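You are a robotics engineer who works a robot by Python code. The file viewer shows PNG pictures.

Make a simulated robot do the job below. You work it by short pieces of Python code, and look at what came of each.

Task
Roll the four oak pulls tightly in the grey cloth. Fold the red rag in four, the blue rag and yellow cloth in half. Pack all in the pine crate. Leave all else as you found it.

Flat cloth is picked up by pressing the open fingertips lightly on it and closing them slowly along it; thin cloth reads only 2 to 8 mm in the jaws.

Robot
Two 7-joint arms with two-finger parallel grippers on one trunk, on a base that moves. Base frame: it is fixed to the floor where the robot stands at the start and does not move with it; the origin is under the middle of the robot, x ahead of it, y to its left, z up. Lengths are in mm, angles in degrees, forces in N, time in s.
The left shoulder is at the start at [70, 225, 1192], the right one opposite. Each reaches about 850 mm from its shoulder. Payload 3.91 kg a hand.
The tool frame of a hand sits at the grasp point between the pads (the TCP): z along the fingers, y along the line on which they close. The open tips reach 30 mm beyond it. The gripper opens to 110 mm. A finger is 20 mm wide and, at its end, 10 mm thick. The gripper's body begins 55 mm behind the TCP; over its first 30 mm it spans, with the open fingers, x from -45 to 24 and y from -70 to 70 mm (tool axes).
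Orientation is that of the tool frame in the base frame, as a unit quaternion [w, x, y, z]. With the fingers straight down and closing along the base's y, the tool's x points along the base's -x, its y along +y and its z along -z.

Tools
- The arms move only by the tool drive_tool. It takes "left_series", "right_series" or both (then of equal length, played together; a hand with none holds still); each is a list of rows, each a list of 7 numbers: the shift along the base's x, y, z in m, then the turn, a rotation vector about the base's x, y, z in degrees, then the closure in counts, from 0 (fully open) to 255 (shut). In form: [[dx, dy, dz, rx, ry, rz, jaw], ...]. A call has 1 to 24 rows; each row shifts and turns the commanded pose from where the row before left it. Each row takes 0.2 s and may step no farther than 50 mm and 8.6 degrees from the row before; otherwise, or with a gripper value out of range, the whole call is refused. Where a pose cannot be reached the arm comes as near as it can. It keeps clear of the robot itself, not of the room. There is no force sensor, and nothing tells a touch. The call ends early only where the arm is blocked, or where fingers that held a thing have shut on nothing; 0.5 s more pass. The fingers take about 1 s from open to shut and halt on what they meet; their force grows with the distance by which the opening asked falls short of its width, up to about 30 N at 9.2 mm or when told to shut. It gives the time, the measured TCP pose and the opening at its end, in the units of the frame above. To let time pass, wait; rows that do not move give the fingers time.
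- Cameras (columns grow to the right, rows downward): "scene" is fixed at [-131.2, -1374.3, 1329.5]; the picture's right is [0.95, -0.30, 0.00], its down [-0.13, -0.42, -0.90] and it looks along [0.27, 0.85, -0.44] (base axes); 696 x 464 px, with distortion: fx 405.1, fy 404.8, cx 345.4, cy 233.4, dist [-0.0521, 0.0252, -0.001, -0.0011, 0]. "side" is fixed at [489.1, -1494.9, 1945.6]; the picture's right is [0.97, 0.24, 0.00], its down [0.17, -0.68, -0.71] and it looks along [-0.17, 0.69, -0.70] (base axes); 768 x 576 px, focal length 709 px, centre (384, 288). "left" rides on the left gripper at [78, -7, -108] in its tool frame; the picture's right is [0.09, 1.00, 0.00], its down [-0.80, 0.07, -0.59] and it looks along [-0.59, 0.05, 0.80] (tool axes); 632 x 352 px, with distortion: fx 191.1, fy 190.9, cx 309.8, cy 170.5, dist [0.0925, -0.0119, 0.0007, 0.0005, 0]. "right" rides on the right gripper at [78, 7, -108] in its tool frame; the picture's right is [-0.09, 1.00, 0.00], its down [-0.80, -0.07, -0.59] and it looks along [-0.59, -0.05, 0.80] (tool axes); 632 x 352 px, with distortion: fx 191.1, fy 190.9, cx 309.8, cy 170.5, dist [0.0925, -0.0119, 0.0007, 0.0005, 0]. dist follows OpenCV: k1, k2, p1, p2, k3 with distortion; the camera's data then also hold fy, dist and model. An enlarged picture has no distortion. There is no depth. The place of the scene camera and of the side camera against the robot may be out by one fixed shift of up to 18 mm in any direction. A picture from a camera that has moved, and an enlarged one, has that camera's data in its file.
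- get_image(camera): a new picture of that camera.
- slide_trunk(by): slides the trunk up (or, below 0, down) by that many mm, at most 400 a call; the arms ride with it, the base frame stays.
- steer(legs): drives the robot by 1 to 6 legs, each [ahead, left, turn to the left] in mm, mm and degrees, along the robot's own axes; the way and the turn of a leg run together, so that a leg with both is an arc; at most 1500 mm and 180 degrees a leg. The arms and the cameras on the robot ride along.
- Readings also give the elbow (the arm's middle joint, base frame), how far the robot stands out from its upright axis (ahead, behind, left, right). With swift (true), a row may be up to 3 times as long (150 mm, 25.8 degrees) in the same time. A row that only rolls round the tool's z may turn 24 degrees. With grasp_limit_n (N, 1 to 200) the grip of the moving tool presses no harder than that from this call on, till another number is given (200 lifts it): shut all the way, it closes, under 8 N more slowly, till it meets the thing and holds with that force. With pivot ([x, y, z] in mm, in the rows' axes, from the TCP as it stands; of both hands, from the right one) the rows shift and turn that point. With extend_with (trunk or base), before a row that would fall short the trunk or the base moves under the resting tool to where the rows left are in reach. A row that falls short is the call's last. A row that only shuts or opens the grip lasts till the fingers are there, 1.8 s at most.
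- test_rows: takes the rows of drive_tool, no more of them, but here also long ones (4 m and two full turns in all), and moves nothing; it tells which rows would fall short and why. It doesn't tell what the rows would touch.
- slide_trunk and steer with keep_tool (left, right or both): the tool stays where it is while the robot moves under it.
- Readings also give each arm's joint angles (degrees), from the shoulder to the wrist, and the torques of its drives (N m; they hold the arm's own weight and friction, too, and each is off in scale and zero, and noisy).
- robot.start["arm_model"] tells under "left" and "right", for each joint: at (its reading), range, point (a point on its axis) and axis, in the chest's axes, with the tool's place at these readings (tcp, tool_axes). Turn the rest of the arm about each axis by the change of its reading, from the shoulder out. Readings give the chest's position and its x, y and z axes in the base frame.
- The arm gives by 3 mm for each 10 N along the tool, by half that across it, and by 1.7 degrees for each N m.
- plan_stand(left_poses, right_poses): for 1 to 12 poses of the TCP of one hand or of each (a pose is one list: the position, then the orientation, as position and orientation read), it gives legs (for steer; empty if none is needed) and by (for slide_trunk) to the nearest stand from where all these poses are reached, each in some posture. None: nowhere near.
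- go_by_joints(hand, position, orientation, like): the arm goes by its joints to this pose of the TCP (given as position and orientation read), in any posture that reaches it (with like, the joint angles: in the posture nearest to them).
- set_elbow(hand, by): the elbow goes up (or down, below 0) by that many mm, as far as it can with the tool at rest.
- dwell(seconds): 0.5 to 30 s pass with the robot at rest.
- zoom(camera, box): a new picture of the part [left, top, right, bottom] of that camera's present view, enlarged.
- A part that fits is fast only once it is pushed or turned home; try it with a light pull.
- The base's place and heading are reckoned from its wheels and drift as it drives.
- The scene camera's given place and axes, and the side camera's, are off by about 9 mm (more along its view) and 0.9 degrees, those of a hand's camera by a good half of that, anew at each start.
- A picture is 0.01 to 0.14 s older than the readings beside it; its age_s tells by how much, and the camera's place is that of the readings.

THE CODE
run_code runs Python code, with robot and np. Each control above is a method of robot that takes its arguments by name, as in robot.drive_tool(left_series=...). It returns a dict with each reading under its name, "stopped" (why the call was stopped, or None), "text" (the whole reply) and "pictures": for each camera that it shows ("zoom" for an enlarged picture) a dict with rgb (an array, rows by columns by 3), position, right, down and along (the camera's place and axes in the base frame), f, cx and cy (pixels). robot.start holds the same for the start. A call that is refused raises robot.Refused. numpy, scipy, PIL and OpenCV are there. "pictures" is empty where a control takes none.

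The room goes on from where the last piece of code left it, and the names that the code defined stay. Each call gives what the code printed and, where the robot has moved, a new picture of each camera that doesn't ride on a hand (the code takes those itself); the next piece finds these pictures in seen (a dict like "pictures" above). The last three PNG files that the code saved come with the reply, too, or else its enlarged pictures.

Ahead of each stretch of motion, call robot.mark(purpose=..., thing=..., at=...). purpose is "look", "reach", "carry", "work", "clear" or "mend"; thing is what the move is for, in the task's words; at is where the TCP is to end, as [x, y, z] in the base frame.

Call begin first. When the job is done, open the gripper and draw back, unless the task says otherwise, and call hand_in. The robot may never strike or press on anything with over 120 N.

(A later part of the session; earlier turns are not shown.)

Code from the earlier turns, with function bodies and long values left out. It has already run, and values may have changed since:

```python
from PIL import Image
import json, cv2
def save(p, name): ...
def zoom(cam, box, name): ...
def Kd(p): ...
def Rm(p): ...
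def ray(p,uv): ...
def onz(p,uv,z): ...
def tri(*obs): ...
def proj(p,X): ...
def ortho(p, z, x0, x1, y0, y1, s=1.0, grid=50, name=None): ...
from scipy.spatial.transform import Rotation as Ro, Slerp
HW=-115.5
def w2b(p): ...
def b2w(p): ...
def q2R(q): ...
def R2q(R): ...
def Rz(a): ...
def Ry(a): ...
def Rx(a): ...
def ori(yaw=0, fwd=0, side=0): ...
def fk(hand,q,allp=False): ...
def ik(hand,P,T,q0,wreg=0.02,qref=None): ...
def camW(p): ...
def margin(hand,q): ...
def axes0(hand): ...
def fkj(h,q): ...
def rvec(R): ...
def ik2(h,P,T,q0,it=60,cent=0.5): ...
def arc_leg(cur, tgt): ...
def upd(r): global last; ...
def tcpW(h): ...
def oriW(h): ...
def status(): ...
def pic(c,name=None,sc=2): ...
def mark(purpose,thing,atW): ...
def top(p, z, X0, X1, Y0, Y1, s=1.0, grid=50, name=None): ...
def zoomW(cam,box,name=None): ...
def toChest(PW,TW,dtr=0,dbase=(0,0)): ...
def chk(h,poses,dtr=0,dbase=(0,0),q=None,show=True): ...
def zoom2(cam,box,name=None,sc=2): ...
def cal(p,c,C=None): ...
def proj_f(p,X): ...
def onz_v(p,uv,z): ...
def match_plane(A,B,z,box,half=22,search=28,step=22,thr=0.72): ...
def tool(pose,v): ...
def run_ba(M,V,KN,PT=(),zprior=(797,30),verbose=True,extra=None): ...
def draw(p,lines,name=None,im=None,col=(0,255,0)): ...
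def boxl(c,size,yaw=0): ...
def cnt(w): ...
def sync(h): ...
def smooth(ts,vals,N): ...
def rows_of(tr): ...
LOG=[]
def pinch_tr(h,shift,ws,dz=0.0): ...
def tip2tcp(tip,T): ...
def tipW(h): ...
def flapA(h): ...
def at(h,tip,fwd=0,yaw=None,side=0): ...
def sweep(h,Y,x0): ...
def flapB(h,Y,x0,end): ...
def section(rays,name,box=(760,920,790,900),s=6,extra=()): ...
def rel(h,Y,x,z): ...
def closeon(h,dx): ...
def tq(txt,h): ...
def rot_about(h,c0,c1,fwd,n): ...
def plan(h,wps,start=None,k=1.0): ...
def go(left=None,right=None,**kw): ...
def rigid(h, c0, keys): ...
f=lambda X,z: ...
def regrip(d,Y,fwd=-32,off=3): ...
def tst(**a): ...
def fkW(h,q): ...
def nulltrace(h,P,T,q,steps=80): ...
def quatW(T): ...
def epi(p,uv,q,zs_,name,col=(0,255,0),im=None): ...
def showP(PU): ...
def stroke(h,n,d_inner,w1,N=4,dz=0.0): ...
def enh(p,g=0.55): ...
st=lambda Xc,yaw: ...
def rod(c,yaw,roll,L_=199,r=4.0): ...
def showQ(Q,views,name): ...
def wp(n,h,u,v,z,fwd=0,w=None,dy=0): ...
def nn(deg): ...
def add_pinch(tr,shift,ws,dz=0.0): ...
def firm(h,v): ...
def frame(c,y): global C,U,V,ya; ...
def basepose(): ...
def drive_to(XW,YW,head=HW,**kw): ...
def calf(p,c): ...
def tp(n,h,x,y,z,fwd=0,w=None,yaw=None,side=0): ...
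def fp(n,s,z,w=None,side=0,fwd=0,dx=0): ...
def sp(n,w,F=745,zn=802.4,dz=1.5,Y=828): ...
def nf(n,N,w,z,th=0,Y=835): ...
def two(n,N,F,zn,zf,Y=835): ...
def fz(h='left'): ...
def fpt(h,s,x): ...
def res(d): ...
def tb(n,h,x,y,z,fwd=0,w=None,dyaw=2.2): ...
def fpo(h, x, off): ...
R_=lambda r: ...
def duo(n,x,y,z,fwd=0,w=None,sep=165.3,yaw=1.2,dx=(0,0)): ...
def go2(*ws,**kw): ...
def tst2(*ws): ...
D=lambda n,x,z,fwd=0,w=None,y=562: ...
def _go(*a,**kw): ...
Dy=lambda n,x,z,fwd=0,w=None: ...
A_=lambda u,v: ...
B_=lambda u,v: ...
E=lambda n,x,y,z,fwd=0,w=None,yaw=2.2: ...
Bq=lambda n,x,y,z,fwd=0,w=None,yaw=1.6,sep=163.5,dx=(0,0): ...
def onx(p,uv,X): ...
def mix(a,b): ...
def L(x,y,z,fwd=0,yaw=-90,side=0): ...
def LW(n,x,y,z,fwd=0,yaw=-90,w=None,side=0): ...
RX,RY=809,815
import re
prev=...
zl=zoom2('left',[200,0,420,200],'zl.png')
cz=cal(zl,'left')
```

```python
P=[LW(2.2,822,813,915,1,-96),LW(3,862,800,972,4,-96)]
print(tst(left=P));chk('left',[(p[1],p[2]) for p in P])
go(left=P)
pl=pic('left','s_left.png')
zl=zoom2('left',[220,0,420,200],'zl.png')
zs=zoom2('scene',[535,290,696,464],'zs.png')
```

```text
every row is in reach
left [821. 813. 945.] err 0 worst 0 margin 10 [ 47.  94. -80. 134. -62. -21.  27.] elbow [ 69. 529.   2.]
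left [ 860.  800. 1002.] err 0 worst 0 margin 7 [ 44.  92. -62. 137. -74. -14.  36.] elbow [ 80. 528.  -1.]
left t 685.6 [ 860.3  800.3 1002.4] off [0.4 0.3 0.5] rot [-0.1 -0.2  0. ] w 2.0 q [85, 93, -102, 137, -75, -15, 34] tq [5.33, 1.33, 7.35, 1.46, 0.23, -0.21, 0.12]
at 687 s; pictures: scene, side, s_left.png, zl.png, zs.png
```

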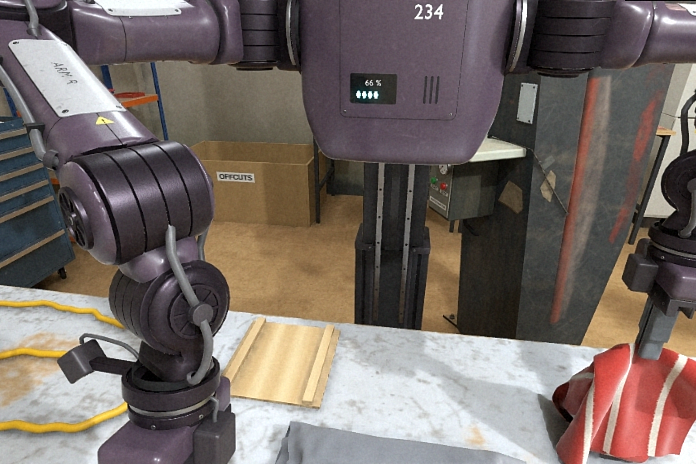

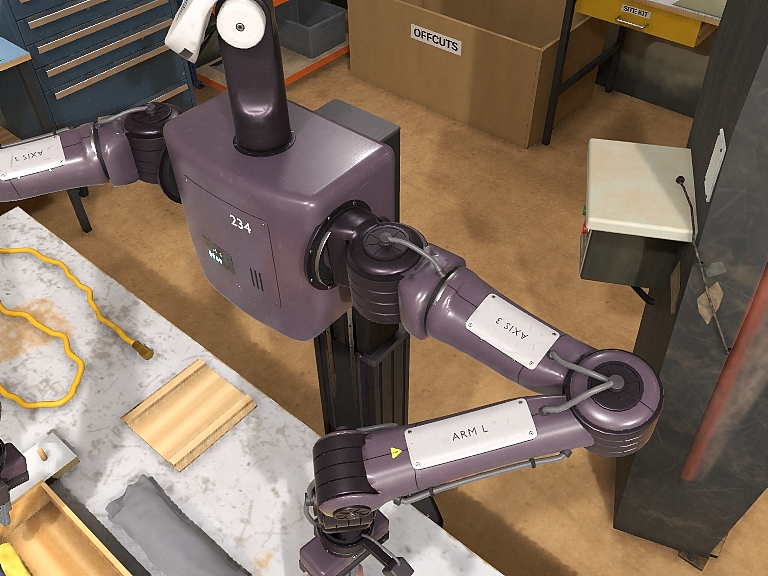

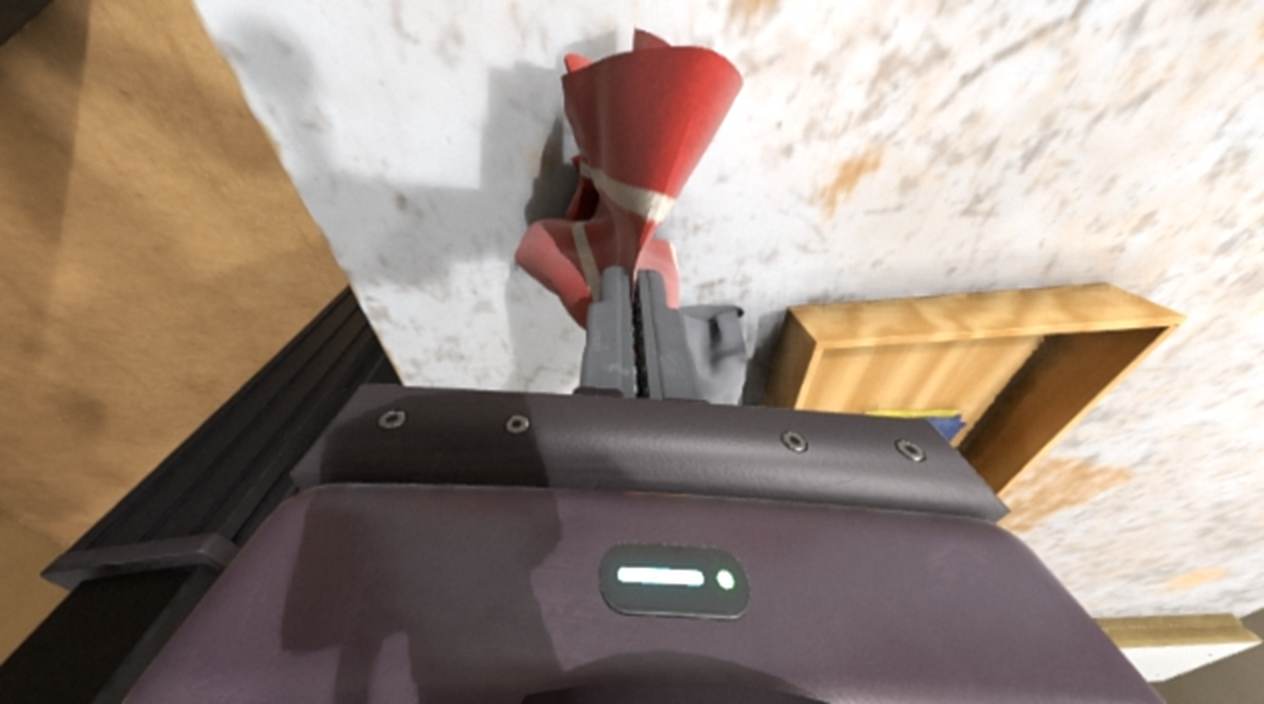

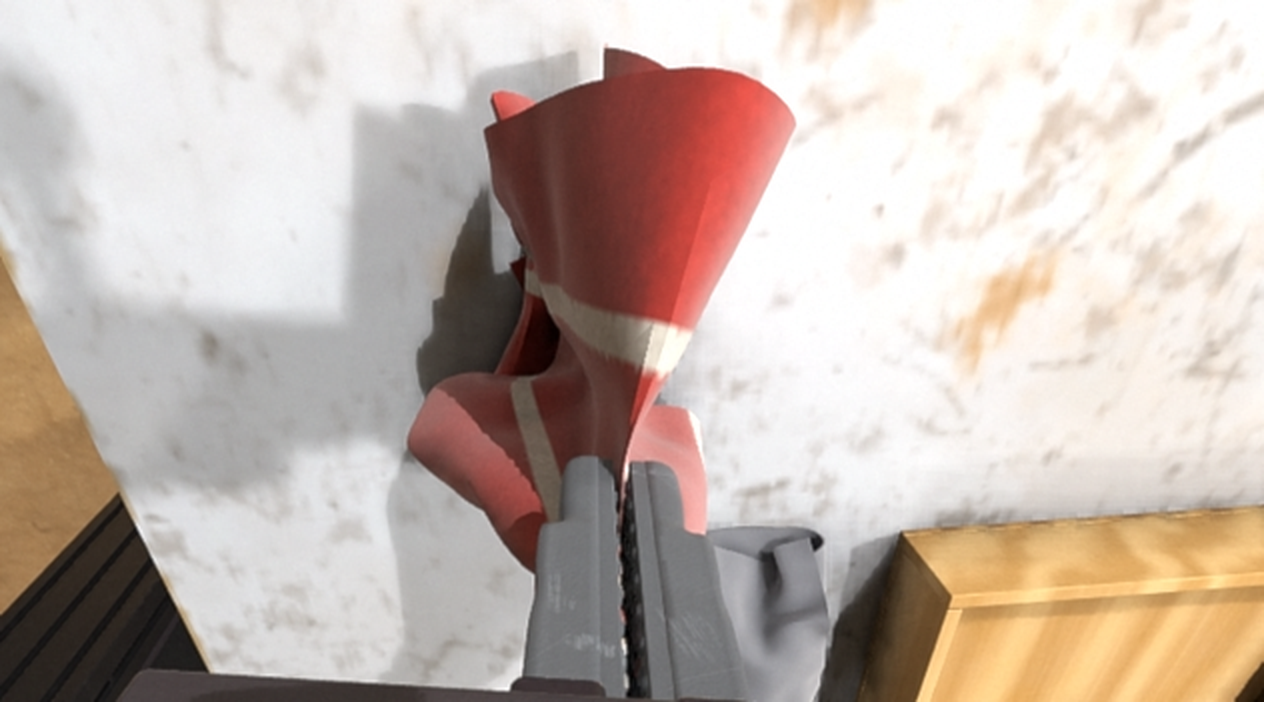

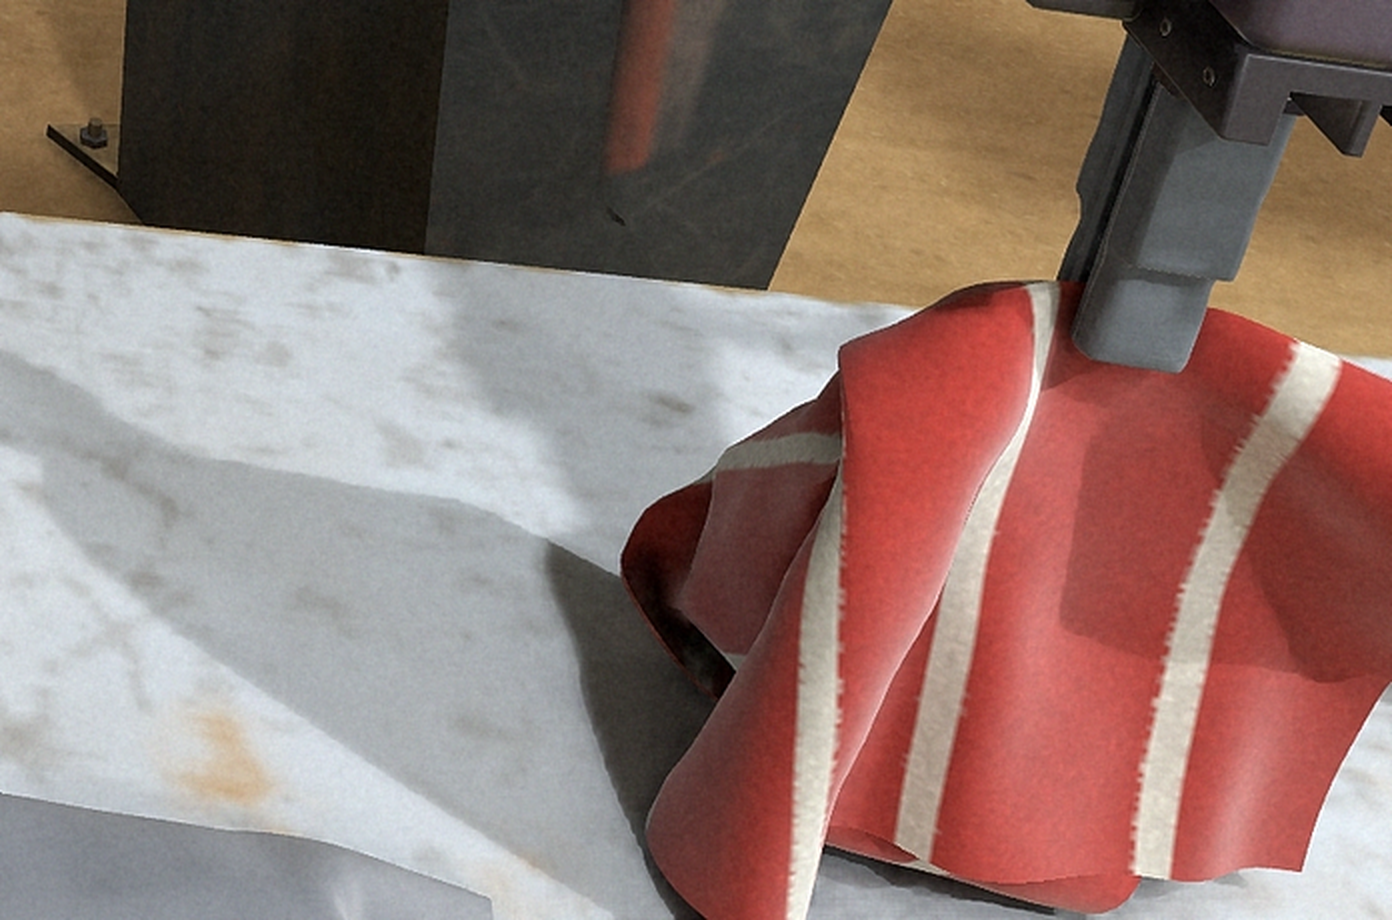

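```python
pr=pic('right','s_right.png')
zd=zoom2('side',[270,480,430,576],'zd.png')
zs=zoom2('scene',[540,335,696,464],'zs.png')
```

```text
at 687 s; pictures: s_right.png, zd.png, zs.png
```

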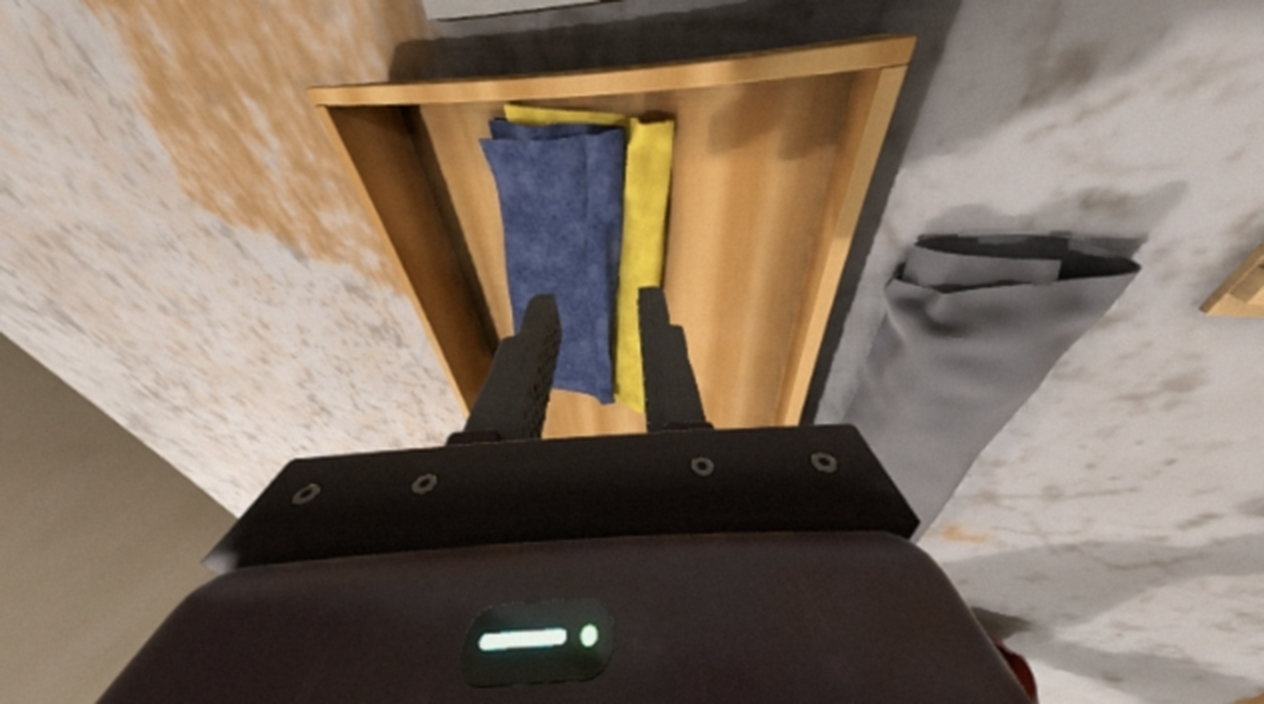

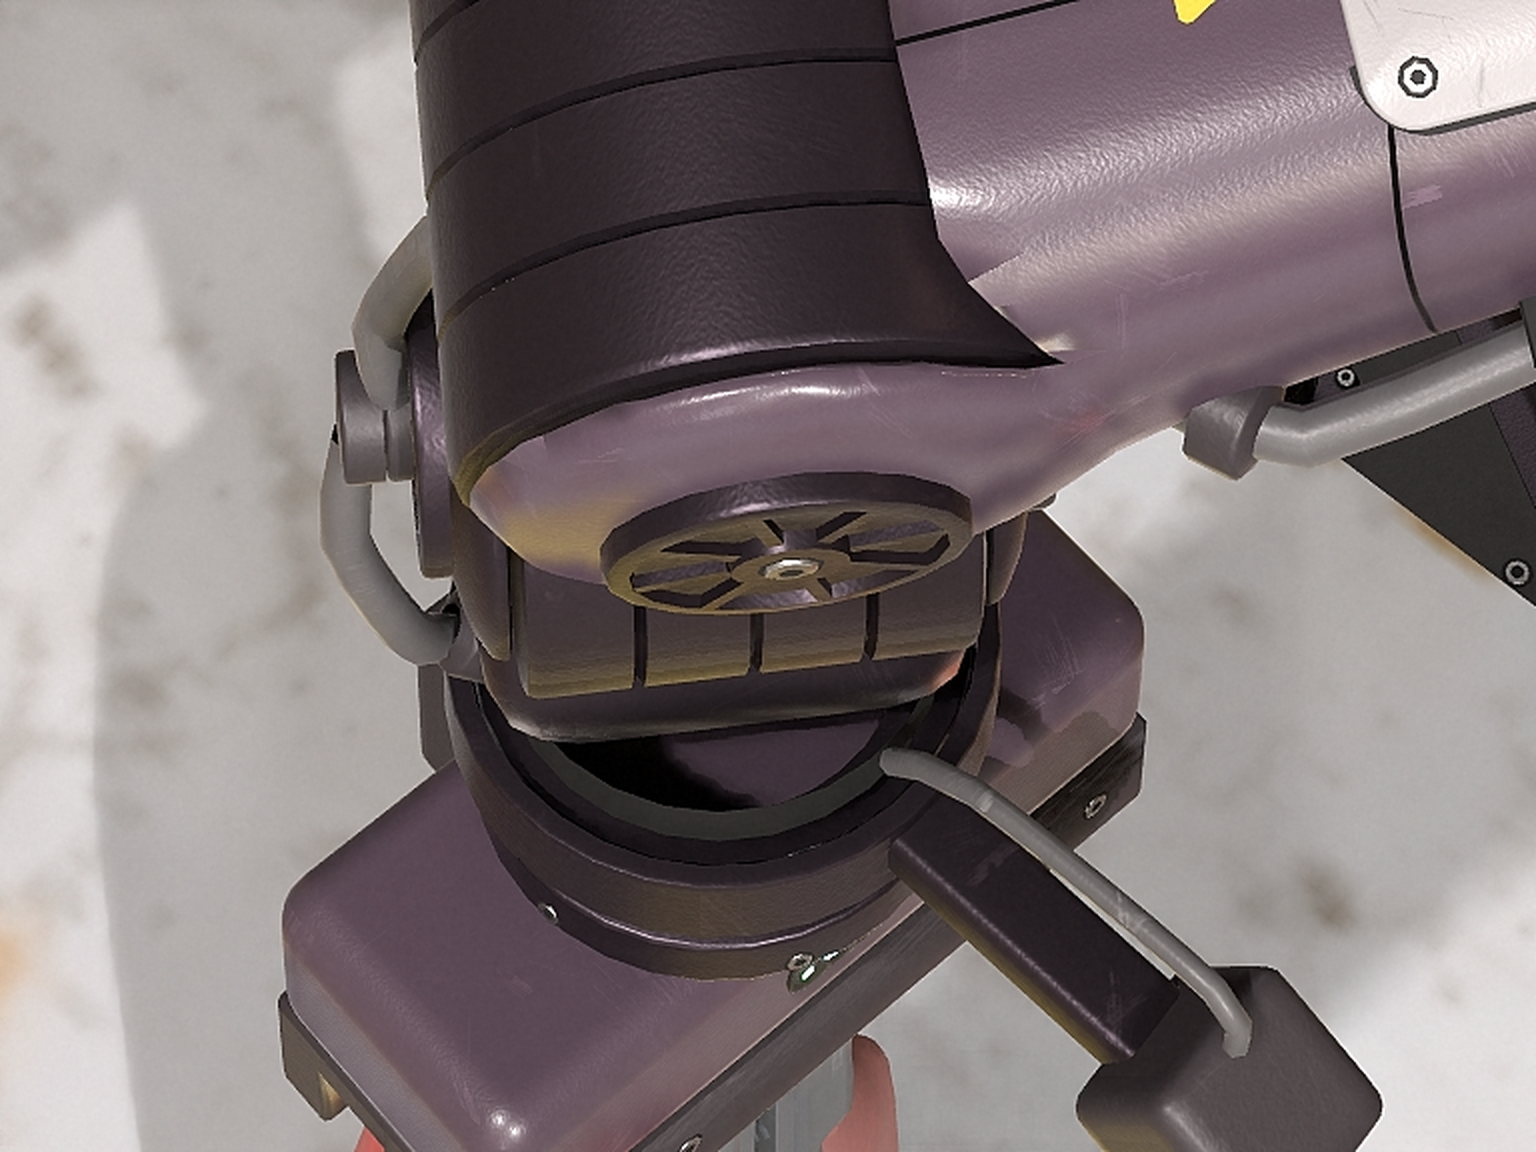

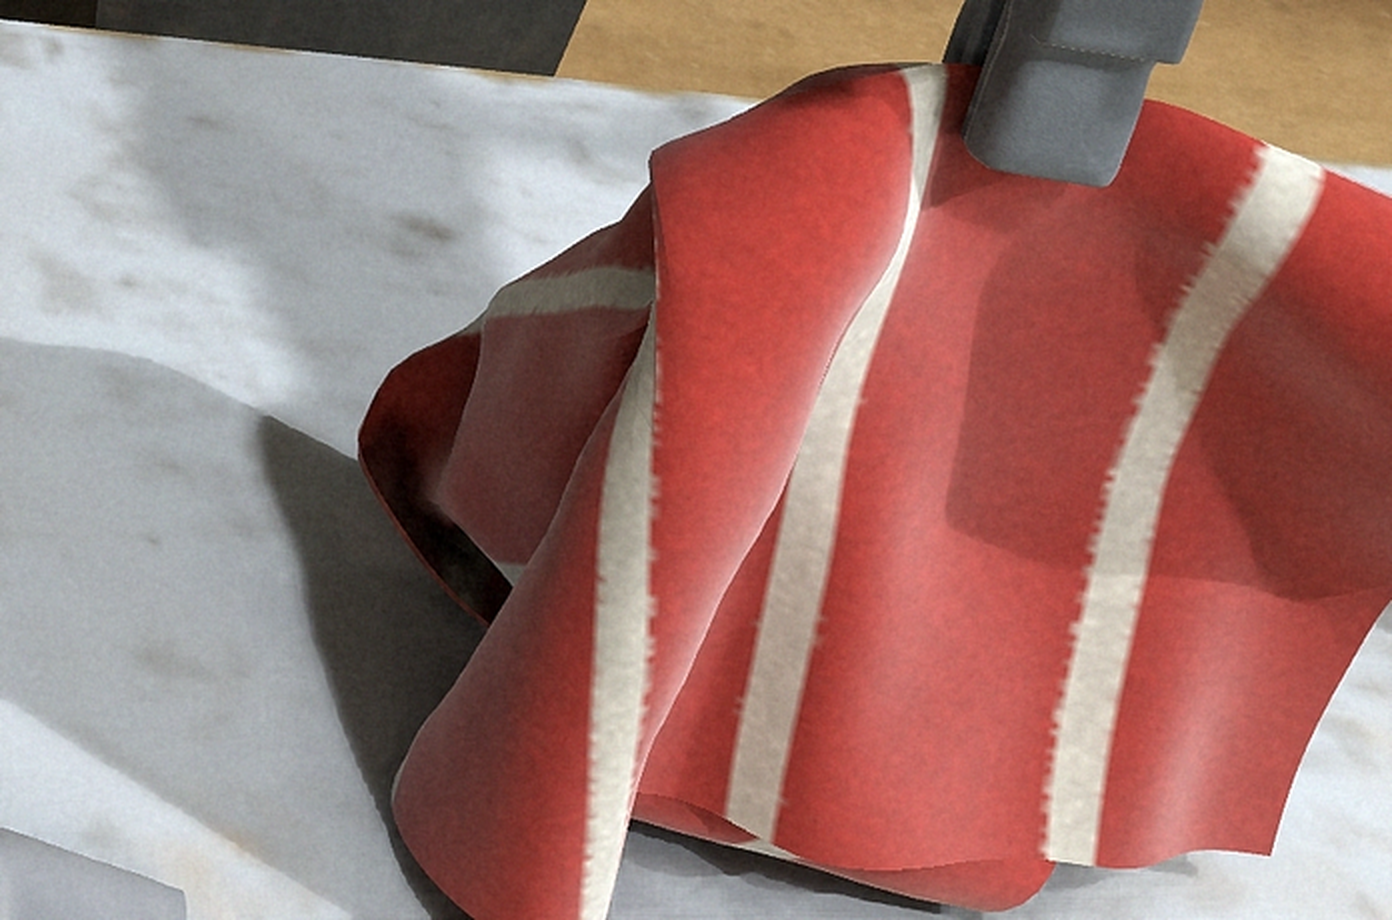

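```python
cs=calf(zs,'scene')
print('tip',np.round(onx(cs,(1035,178),873)))
for nm,uv in dict(L1corner=(1271,855),L1stripe2=(1072,862),L1stripe1=(750,830),curlR=(1052,865),curlB=(1010,908),curlL=(640,815),cornerpt=(653,152)).items():
    print(nm,[np.round(onx(cs,uv,X)).tolist() for X in (845,865,885)],'on bench',np.round(onz(cs,uv,801)))
zl1=zoom2('left',[280,5,360,65],'zl.png')
zl2=zoom2('left',[250,70,330,150],'zl2.png')
zs2=zoom2('scene',[600,435,696,464],'zs2.png')
```

```text
tip [873. 798. 971.]
L1corner [[845.0, 911.0, 782.0], [865.0, 893.0, 806.0], [885.0, 875.0, 829.0]] on bench [861. 897. 801.]
L1stripe2 [[845.0, 877.0, 772.0], [865.0, 861.0, 796.0], [885.0, 844.0, 820.0]] on bench [869. 857. 801.]
L1stripe1 [[845.0, 817.0, 767.0], [865.0, 803.0, 791.0], [885.0, 789.0, 815.0]] on bench [873. 797. 801.]
curlR [[845.0, 874.0, 770.0], [865.0, 858.0, 794.0], [885.0, 841.0, 818.0]] on bench [871. 853. 801.]
curlB [[845.0, 870.0, 755.0], [865.0, 854.0, 780.0], [885.0, 838.0, 805.0]] on bench [882. 840. 801.]
curlL [[845.0, 795.0, 767.0], [865.0, 782.0, 791.0], [885.0, 769.0, 815.0]] on bench [873. 777. 801.]
cornerpt [[845.0, 754.0, 945.0], [865.0, 743.0, 961.0], [885.0, 732.0, 977.0]] on bench [670. 851. 801.]
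at 687 s; pictures: zl.png, zl2.png, zs2.png
```

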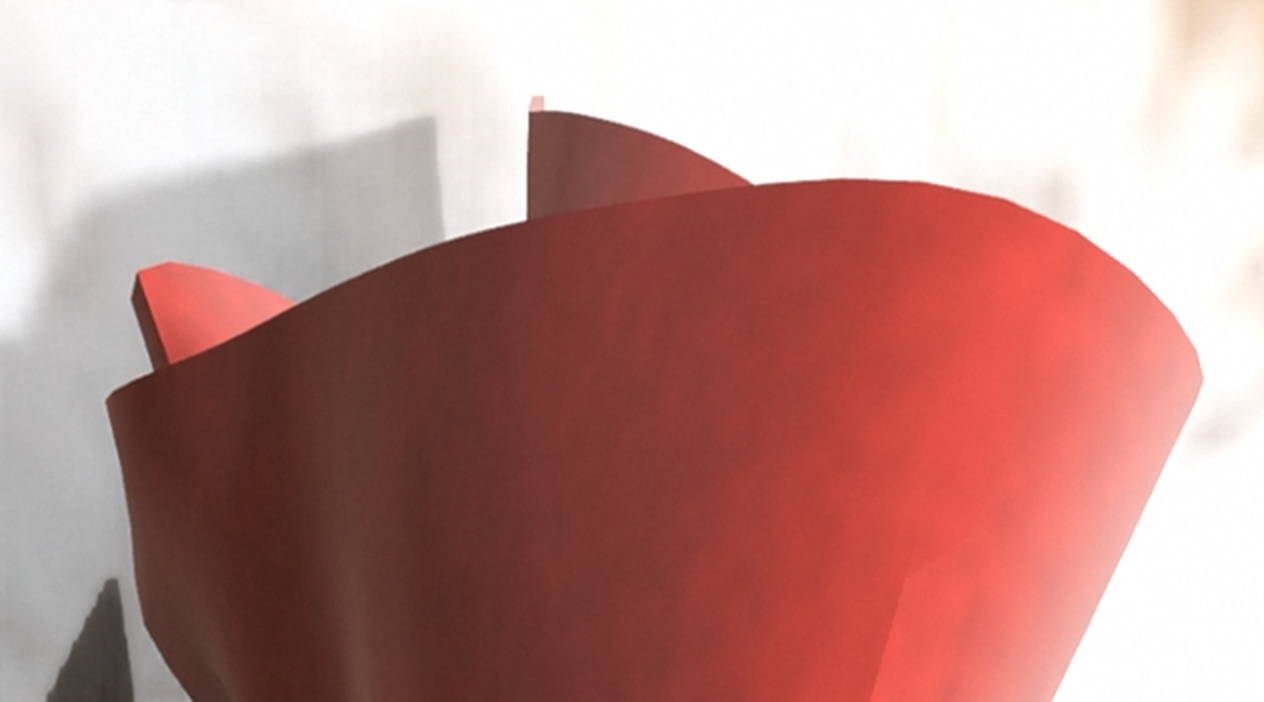

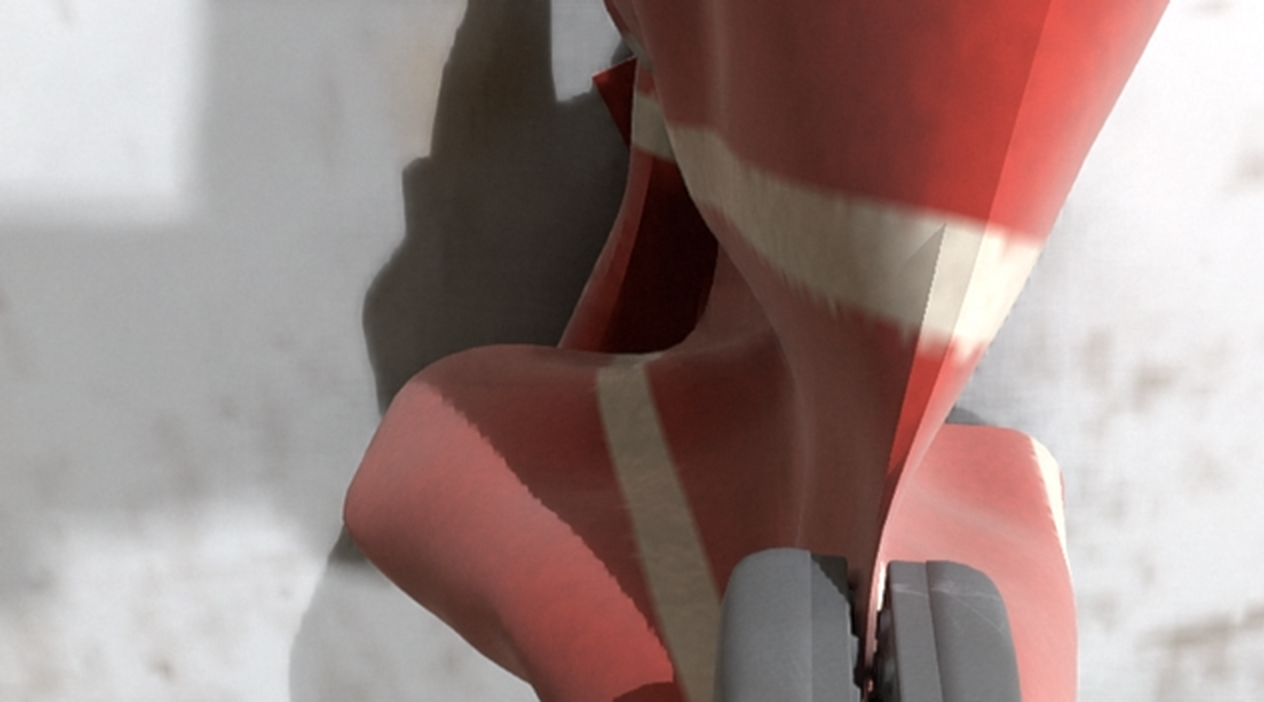

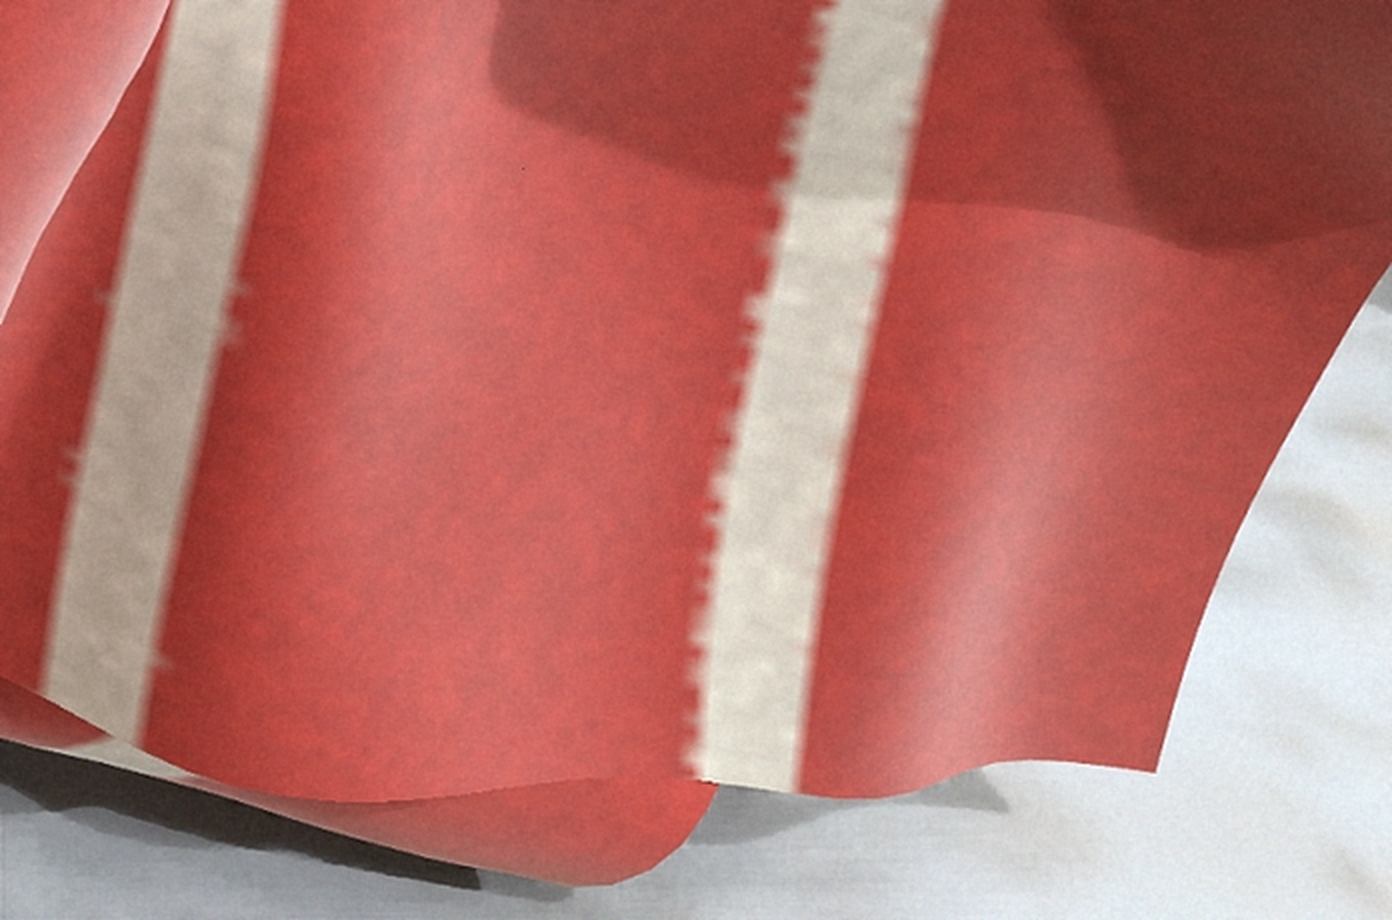

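```python
c2=cal(zl2,'left');c1=cal(zl1,'left')
print('inner corner on bench',np.round(onz(c2,(595,77),802)))
print('L1 corner',tri((c1,(535,98)),(cs,(1271,855))))
print('lobe B apex ray',[np.round(onz(c2,(345,505),z)).tolist() for z in (830,850,870,890)])
print('lobe B scene',[np.round(onz(cs,(360,440),z)).tolist() for z in (830,850,870,890)])
print('lobe B stripe end scene',[np.round(onz(cs,(487,312),z)).tolist() for z in (850,870,890,910)])
print('lobe A scene',[np.round(onz(cs,(395,800),z)).tolist() for z in (810,830,850)])
print('lobe A left',[np.round(onz(c2,(1050,450),z)).tolist() for z in (810,830,850)])
print('P',[np.round(onx(cs,(653,152),X)).tolist() for X in (845,855,865)])
print('left spine end',[np.round(onz(c1,(950,190),z)).tolist() for z in (920,940,960)])
def OR(point,close):
    z=np.array(point,float);z/=np.linalg.norm(z);y=np.array(close,float);y-=z*(y@z);y/=np.linalg.norm(y);return np.stack([np.cross(y,z),y,z],1)
for dn in (0,15,30):
  for sg in (1,-1):
    T=OR([0.1,np.cos(np.radians(dn)),-np.sin(np.radians(dn))],[0,0,sg])
    print('down',dn,'y sign',sg,'cam side',np.round(T[:,0],2))
    Tm=Slerp([0,1],Ro.from_matrix([oriW('right'),T]))(0.5).as_matrix()
    chk('right',[(np.array([1000,480,1000.]),Tm),(tip2tcp(np.array([850,680,945.]),T),T),(tip2tcp(np.array([858,785,955.]),T),T)])
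```

```text
inner corner on bench [836. 813. 802.]
L1 corner (array([874.66982173, 883.01785067, 817.83161891]), [0.907108067943663, 0.9071080679437268])
lobe B apex ray [[789.0, 753.0, 830.0], [793.0, 762.0, 850.0], [797.0, 771.0, 870.0], [802.0, 780.0, 890.0]]
lobe B scene [[812.0, 735.0, 830.0], [832.0, 725.0, 850.0], [852.0, 716.0, 870.0], [872.0, 706.0, 890.0]]
lobe B stripe end scene [[790.0, 763.0, 850.0], [812.0, 752.0, 870.0], [834.0, 741.0, 890.0], [855.0, 729.0, 910.0]]
lobe A scene [[886.0, 726.0, 810.0], [902.0, 717.0, 830.0], [918.0, 708.0, 850.0]]
lobe A left [[915.0, 748.0, 810.0], [911.0, 757.0, 830.0], [906.0, 766.0, 850.0]]
P [[845.0, 754.0, 945.0], [855.0, 748.0, 953.0], [865.0, 743.0, 961.0]]
left spine end [[891.0, 876.0, 920.0], [887.0, 876.0, 940.0], [882.0, 877.0, 960.0]]
down 0 y sign 1 cam side [-1.   0.1  0. ]
right [1000.  480. 1000.] err 0 worst 0 margin 33 [ 67.  42. -85. 101. -51.  12.  96.] elbow [ 286. -407.  -90.]
right [847. 650. 945.] err 0 worst 0 margin 47 [  8.  24. -69.  95. -13.  18. 103.] elbow [ 115. -327. -276.]
right [855. 755. 955.] err 0 worst 0 margin 27 [  9.   4. -65.  81. -18.  12.  96.] elbow [ 121. -227. -295.]
down 0 y sign -1 cam side [ 1.  -0.1  0. ]
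right [1000.  480. 1000.] err 0 worst 0 margin 21 [ 52.  53. -91. 123.  -8. -29.  -8.] elbow [ 221. -450. -120.]
right [847. 650. 945.] err 0 worst 0 margin 49 [ 23.  27. -90.  95.   7.  18. -64.] elbow [ 177. -339. -253.]
right [855. 755. 955.] err 0 worst 0 margin 31 [ 19.   8. -81.  82.  -2.  14. -70.] elbow [ 170. -244. -281.]
down 15 y sign 1 cam side [-0.99  0.1   0.  ]
right [1000.  480. 1000.] err 0 worst 0 margin 29 [ 71.  39. -88. 104. -55.   5. 103.] elbow [ 298. -398.  -77.]
right [847. 651. 953.] err 0 worst 0 margin 39 [ 13.  26. -71. 105. -15.  -4. 109.] elbow [ 134. -339. -268.]
right [855. 756. 963.] err 0 worst 0 margin 28 [ 10.   5. -65.  90. -20. -11. 101.] elbow [ 126. -230. -294.]
down 15 y sign -1 cam side [ 0.99 -0.1  -0.  ]
right [1000.  480. 1000.] err 0 worst 0 margin 22 [ 58.  50. -90. 122. -24. -33.   3.] elbow [ 244. -439. -108.]
right [847. 651. 953.] err 0 worst 0 margin 39 [ 28.  29. -89. 105.  -1.  -3. -61.] elbow [ 196. -350. -238.]
right [855. 756. 963.] err 0 worst 0 margin 32 [ 23.   9. -80.  91.  -9.  -8. -66.] elbow [ 186. -250. -274.]
down 30 y sign 1 cam side [-0.99  0.11  0.  ]
right [1000.  480. 1000.] err 0 worst 0 margin 25 [ 75.  36. -91. 105. -59.  -1. 111.] elbow [ 312. -383.  -63.]
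right [847. 654. 960.] err 0 worst 0 margin 33 [ 18.  24. -71. 111. -23. -26. 117.] elbow [ 158. -327. -265.]
right [855. 759. 970.] err 0 worst 0 margin 24 [ 11.   1. -63.  94. -26. -34. 105.] elbow [ 134. -209. -292.]
down 30 y sign -1 cam side [ 0.99 -0.11 -0.  ]
right [1000.  480. 1000.] err 0 worst 0 margin 23 [ 65.  45. -90. 121. -39. -34.  14.] elbow [ 272. -419.  -95.]
right [847. 654. 960.] err 0 worst 0 margin 33 [ 36.  26. -90. 111. -12. -23. -50.] elbow [ 230. -338. -223.]
right [855. 759. 970.] err 0 worst 0 margin 29 [ 29.   6. -81.  95. -18. -28. -56.] elbow [ 217. -233. -259.]
at 687 s; pictures: none, as the robot has not moved
```

```python
def RW(n,x,y,z,side=0,fwd=6,w=None,yaw=90): return tp(n,'right',x,y,z,fwd,w,yaw,side)
P=[RW(5.5,1010,455,965,36,12,10),RW(6,843,640,925,75,6,0)]
print(tst(right=P))
chk('right',[(p[1],p[2]) for p in P+[RW(1,853,740,905,75),RW(1,860,815,900,78),RW(1,862,818,950,90),RW(1,862,818,975,90)]])
robot.mark(purpose='mend',thing='red rag',at=[float(v) for v in w2b(RW(1,862,818,950,90)[1])])
go(right=P)
pr=pic('right','s_right.png')
zr=zoom2('right',[210,30,410,190],'zr.png')
```

```text
Traceback (most recent call last):
  File "code281", line 3, in <module>
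    print(tst(right=P))
          ~~~^^^^^^^^^
  File "code66", line 5, in tst
    R={h+'_series':rows_of(t+[t[-1]]*(N-len(t))) for h,t in trs.items()}
                   ~~~~~~~^^^^^^^^^^^^^^^^^^^^^^
  File "code19", line 21, in rows_of
    rows.append([float(x) for x in np.r_[w2b(p1-p0)/1000,w2b(np.degrees(Ro.from_matrix(t1@t0.T).as_rotvec()))]]+[int(round(cnt(w)))])
                                         ~~~^^^^^^^
  File "code7", line 6, in w2b
    def w2b(p): return RW@np.array(p,float)
                       ~~^~~~~~~~~~~~~~~~~~
ValueError: matmul: Input operand 0 does not have enough dimensions (has 0, gufunc core with signature (n?,k),(k,m?)->(n?,m?) requires 1)
at 687 s; pictures: none, as the robot has not moved
```

```python
RW=Rz(HW)
print(HW,np.round(RW,4))
import types,dis
def gl(f,seen_):
    out=set()
    def walk(co):
        for i in dis.get_instructions(co):
            if i.opname=='LOAD_GLOBAL': out.add(i.argval)
        for c in co.co_consts:
            if isinstance(c,types.CodeType): walk(c)
    walk(f.__code__);res=set()
    for n in out:
        v=globals().get(n)
        if isinstance(v,types.FunctionType):
            if n not in seen_: seen_.add(n);res|=gl(v,seen_)
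        elif n in globals() and not isinstance(v,types.ModuleType): res.add(n)
    return res
sn=set();used=set()
for f in (go,go2,tst,chk,tp,duo,cal,calf,pic,zoom2,top,onz,tri,status,mark,drive_to,sync,tipW): used|=gl(f,sn)
print(sorted(used));print(sorted(sn))
print(status(), np.round(w2b(tcpW('left')),1), last['left_position'])
```

```text
-115.5 [[-0.4305  0.9026  0.    ]
 [-0.9026 -0.4305 -0.    ]
 [-0.      0.      1.    ]]
['AM', 'CAL', 'CMD', 'CubicHermiteSpline', 'DR', 'I3', 'LOG', 'PchipInterpolator', 'RD', 'RW', 'Ro', 'Slerp', 'YAW', 'Z', 'last', 'robot']
['Kd', 'Rm', 'Rx', 'Ry', 'Rz', '_go', '_go0', 'arc_leg', 'at', 'b2w', 'cal', 'camW', 'cnt', 'fkj', 'go', 'ik2', 'margin', 'nn', 'ori', 'oriW', 'plan', 'q2R', 'ray', 'rows_of', 'rvec', 'save', 'smooth', 'status', 'sync', 'tcpW', 'tip2tcp', 'toChest', 'upd', 'w2b', 'zoomW']
t 685.6 stopped None baseW [577.2 463.7] head -113.5 chest z 1331.6
left [ 860.3  800.3 1002.4] z [ 0.073 -0.002 -0.997] y [ 0.992 -0.104  0.073] w 2.0 q [85.0, 92.9, -101.7, 137.1, -74.8, -14.8, 34.4]
right [1133.1  333.4  964.4] z [ 0.288  0.004 -0.958] y [-0.957 -0.023 -0.288] w 32.0 q [90.9, 33.0, -112.3, 91.6, -59.4, -14.4, 57.9]
None [  352.  -1121.   1002.4] [352.0, -1121.0, 1002.4]
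at 687 s; pictures: none, as the robot has not moved
```

```python
def RH(n,x,y,z,side=0,fwd=6,w=None,yaw=90): return tp(n,'right',x,y,z,fwd,w,yaw,side)
P=[RH(5.5,1010,455,965,36,12,10),RH(6,843,640,925,75,6,0)]
txt=tst(right=P);print(txt)
chk('right',[(p[1],p[2]) for p in P+[RH(1,853,740,905,75),RH(1,860,815,900,78),RH(1,862,818,950,90),RH(1,862,818,975,90)]])
assert txt.startswith('every row')
mark('mend','red rag',RH(1,862,818,950,90)[1])
go(right=P)
pr=pic('right','s_right.png')
zr=zoom2('right',[210,30,410,190],'zr.png')
```

```text
every row is in reach
right [1004.  438.  989.] err 0 worst 0 margin 27 [ 62.  53. -85. 117. -42. -14.  55.] elbow [ 242. -449.  -90.]
right [840. 611. 933.] err 0 worst 0 margin 37 [ 20.  35. -83. 107.  -5.   2.  22.] elbow [ 158. -378. -239.]
right [850. 711. 913.] err 0 worst 0 margin 38 [ 16.  15. -77.  89. -10.  -1.  16.] elbow [ 153. -279. -281.]
right [857. 786. 906.] err 0 worst 0 margin 23 [ 17.  -0. -76.  73. -10.   3.  13.] elbow [ 158. -202. -285.]
right [859. 788. 950.] err 0 worst 0 margin 23 [ 16.   0. -75.  74.  -8.  14.  14.] elbow [ 154. -204. -286.]
right [859. 788. 975.] err 0 worst 0 margin 25 [ 17.   2. -75.  79.  -8.  10.  15.] elbow [ 158. -212. -285.]
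right t 690.3 [839.5 611.9 932.4] off [-0.3  0.8 -0.3] rot [-0.   0.1  0. ] w 0.0 q [44, 32, -113, 106, 17, 0, 37] tq [12.65, -0.14, 5.03, 10.49, 1.6, 1.1, -0.06]
at 690 s; pictures: scene, side, s_right.png, zr.png
```

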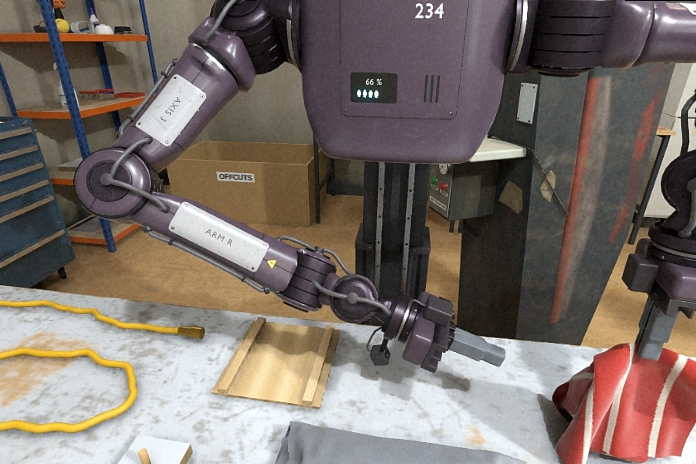

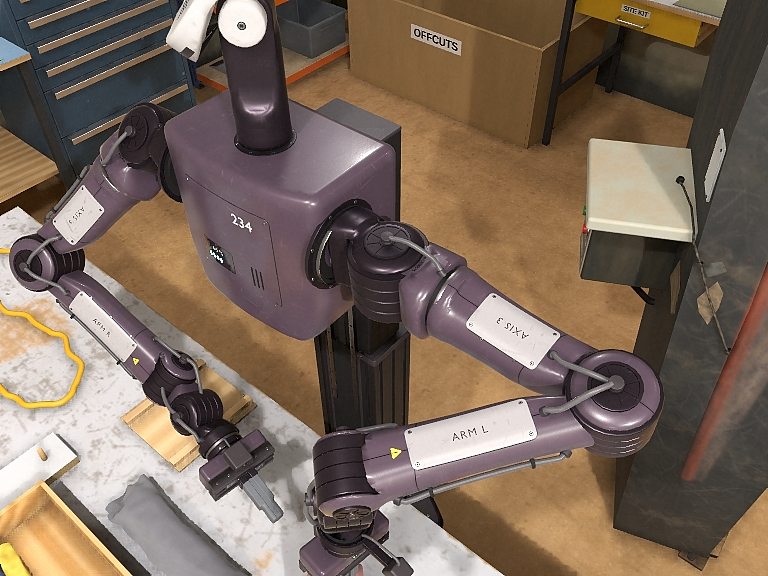

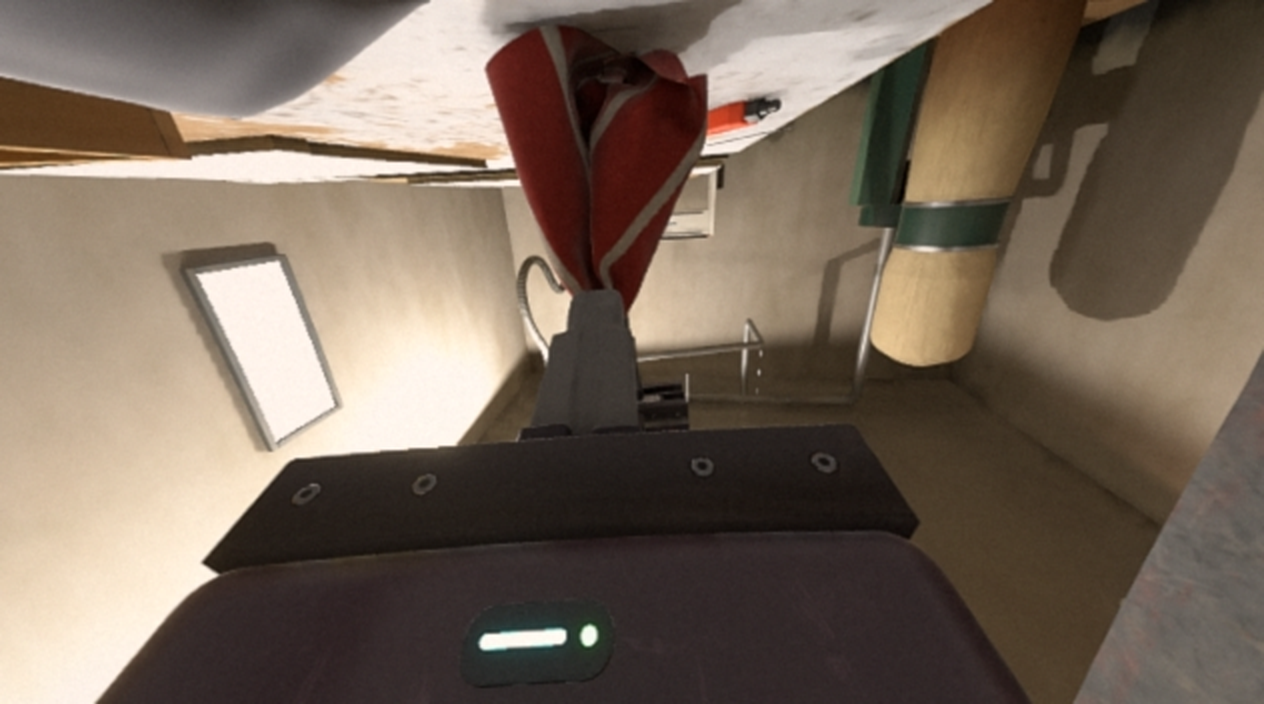

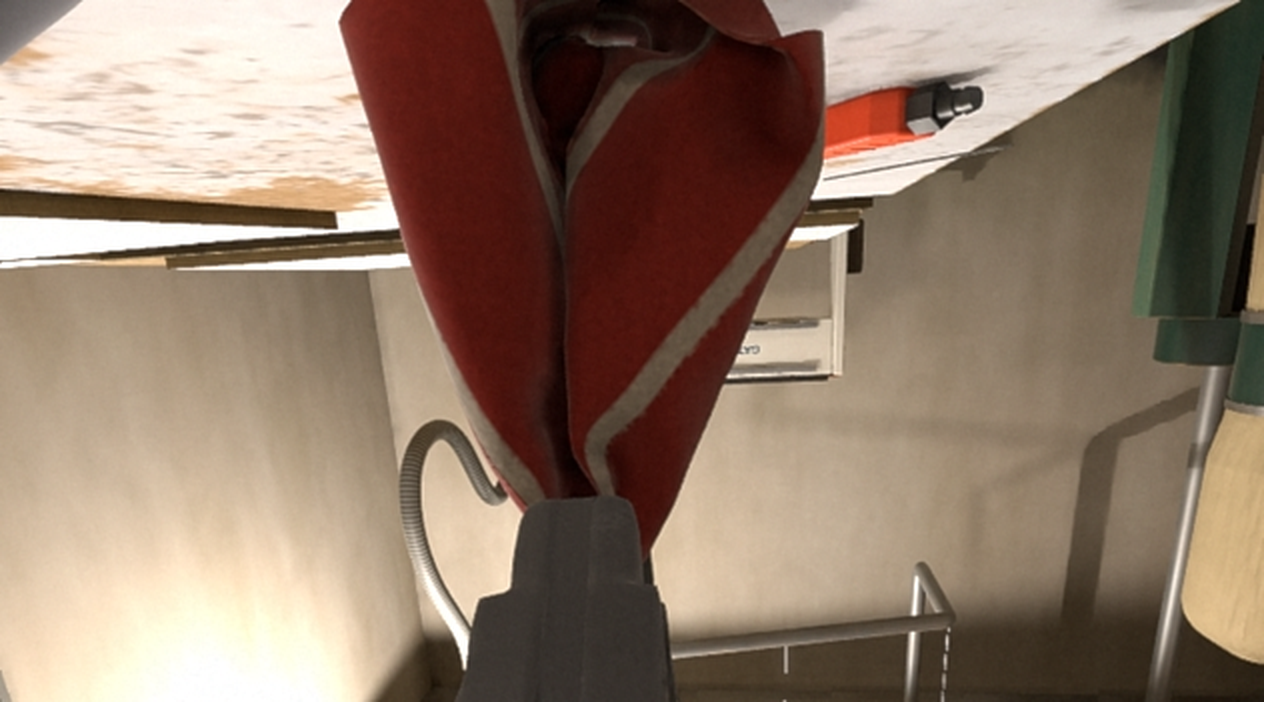

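```python
zr=zoom2('right',[230,0,370,160],'zr.png')
czr=cal(zr,'right')
def ony(p,uv,Y):
    o,v=ray(p,uv);return o+v*(Y-o[1])/v[1]
def wall(p,Y,X0,X1,Z0,Z1,s=4,grid=20,name=None):
    xs=np.arange(X0,X1,1/s);zs_=np.arange(Z1,Z0,-1/s)
    X,Zz=np.meshgrid(xs,zs_);Pp=np.stack([X.ravel(),np.full(X.size,float(Y)),Zz.ravel()],1)
    K,d=Kd(p);c=(Pp-np.array(p['position']))@Rm(p).T
    a=c[:,0]/c[:,2];b=c[:,1]/c[:,2];r2=a*a+b*b;k=1+d[0]*r2+d[1]*r2*r2+d[4]*r2**3
    u=a*k*K[0,0]+K[0,2];v=b*k*K[1,1]+K[1,2]
    im=cv2.remap(np.ascontiguousarray(p['rgb']),u.reshape(X.shape).astype(np.float32),v.reshape(X.shape).astype(np.float32),cv2.INTER_CUBIC)
    im=(255*(im/255.)**0.6).astype(np.uint8);ov=im.copy()
    for g in np.arange(np.ceil(X0/grid)*grid,X1,grid): cv2.line(ov,(int((g-X0)*s),0),(int((g-X0)*s),im.shape[0]),(0,255,255),1)
    for g in np.arange(np.ceil(Z0/grid)*grid,Z1,grid): cv2.line(ov,(0,int((Z1-g)*s)),(im.shape[1],int((Z1-g)*s)),(0,255,255),1)
    im=cv2.addWeighted(ov,0.25,im,0.75,0)
    for g in np.arange(np.ceil(X0/grid)*grid,X1,grid): cv2.putText(im,str(int(g)),(int((g-X0)*s)+2,12),0,0.4,(255,0,255),1,cv2.LINE_AA)
    for g in np.arange(np.ceil(Z0/grid)*grid,Z1,grid): cv2.putText(im,str(int(g)),(2,int((Z1-g)*s)-2),0,0.4,(255,0,255),1,cv2.LINE_AA)
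    if name: Image.fromarray(im).save(name)
    return im
print(np.round(czr['position']))
wall(czr,750,760,950,790,1000,5,20,'wall.png')
zs=zoom2('scene',[540,335,696,464],'zs.png')
```

```text
[814. 488. 880.]
at 690 s; pictures: zr.png, wall.png, zs.png
```

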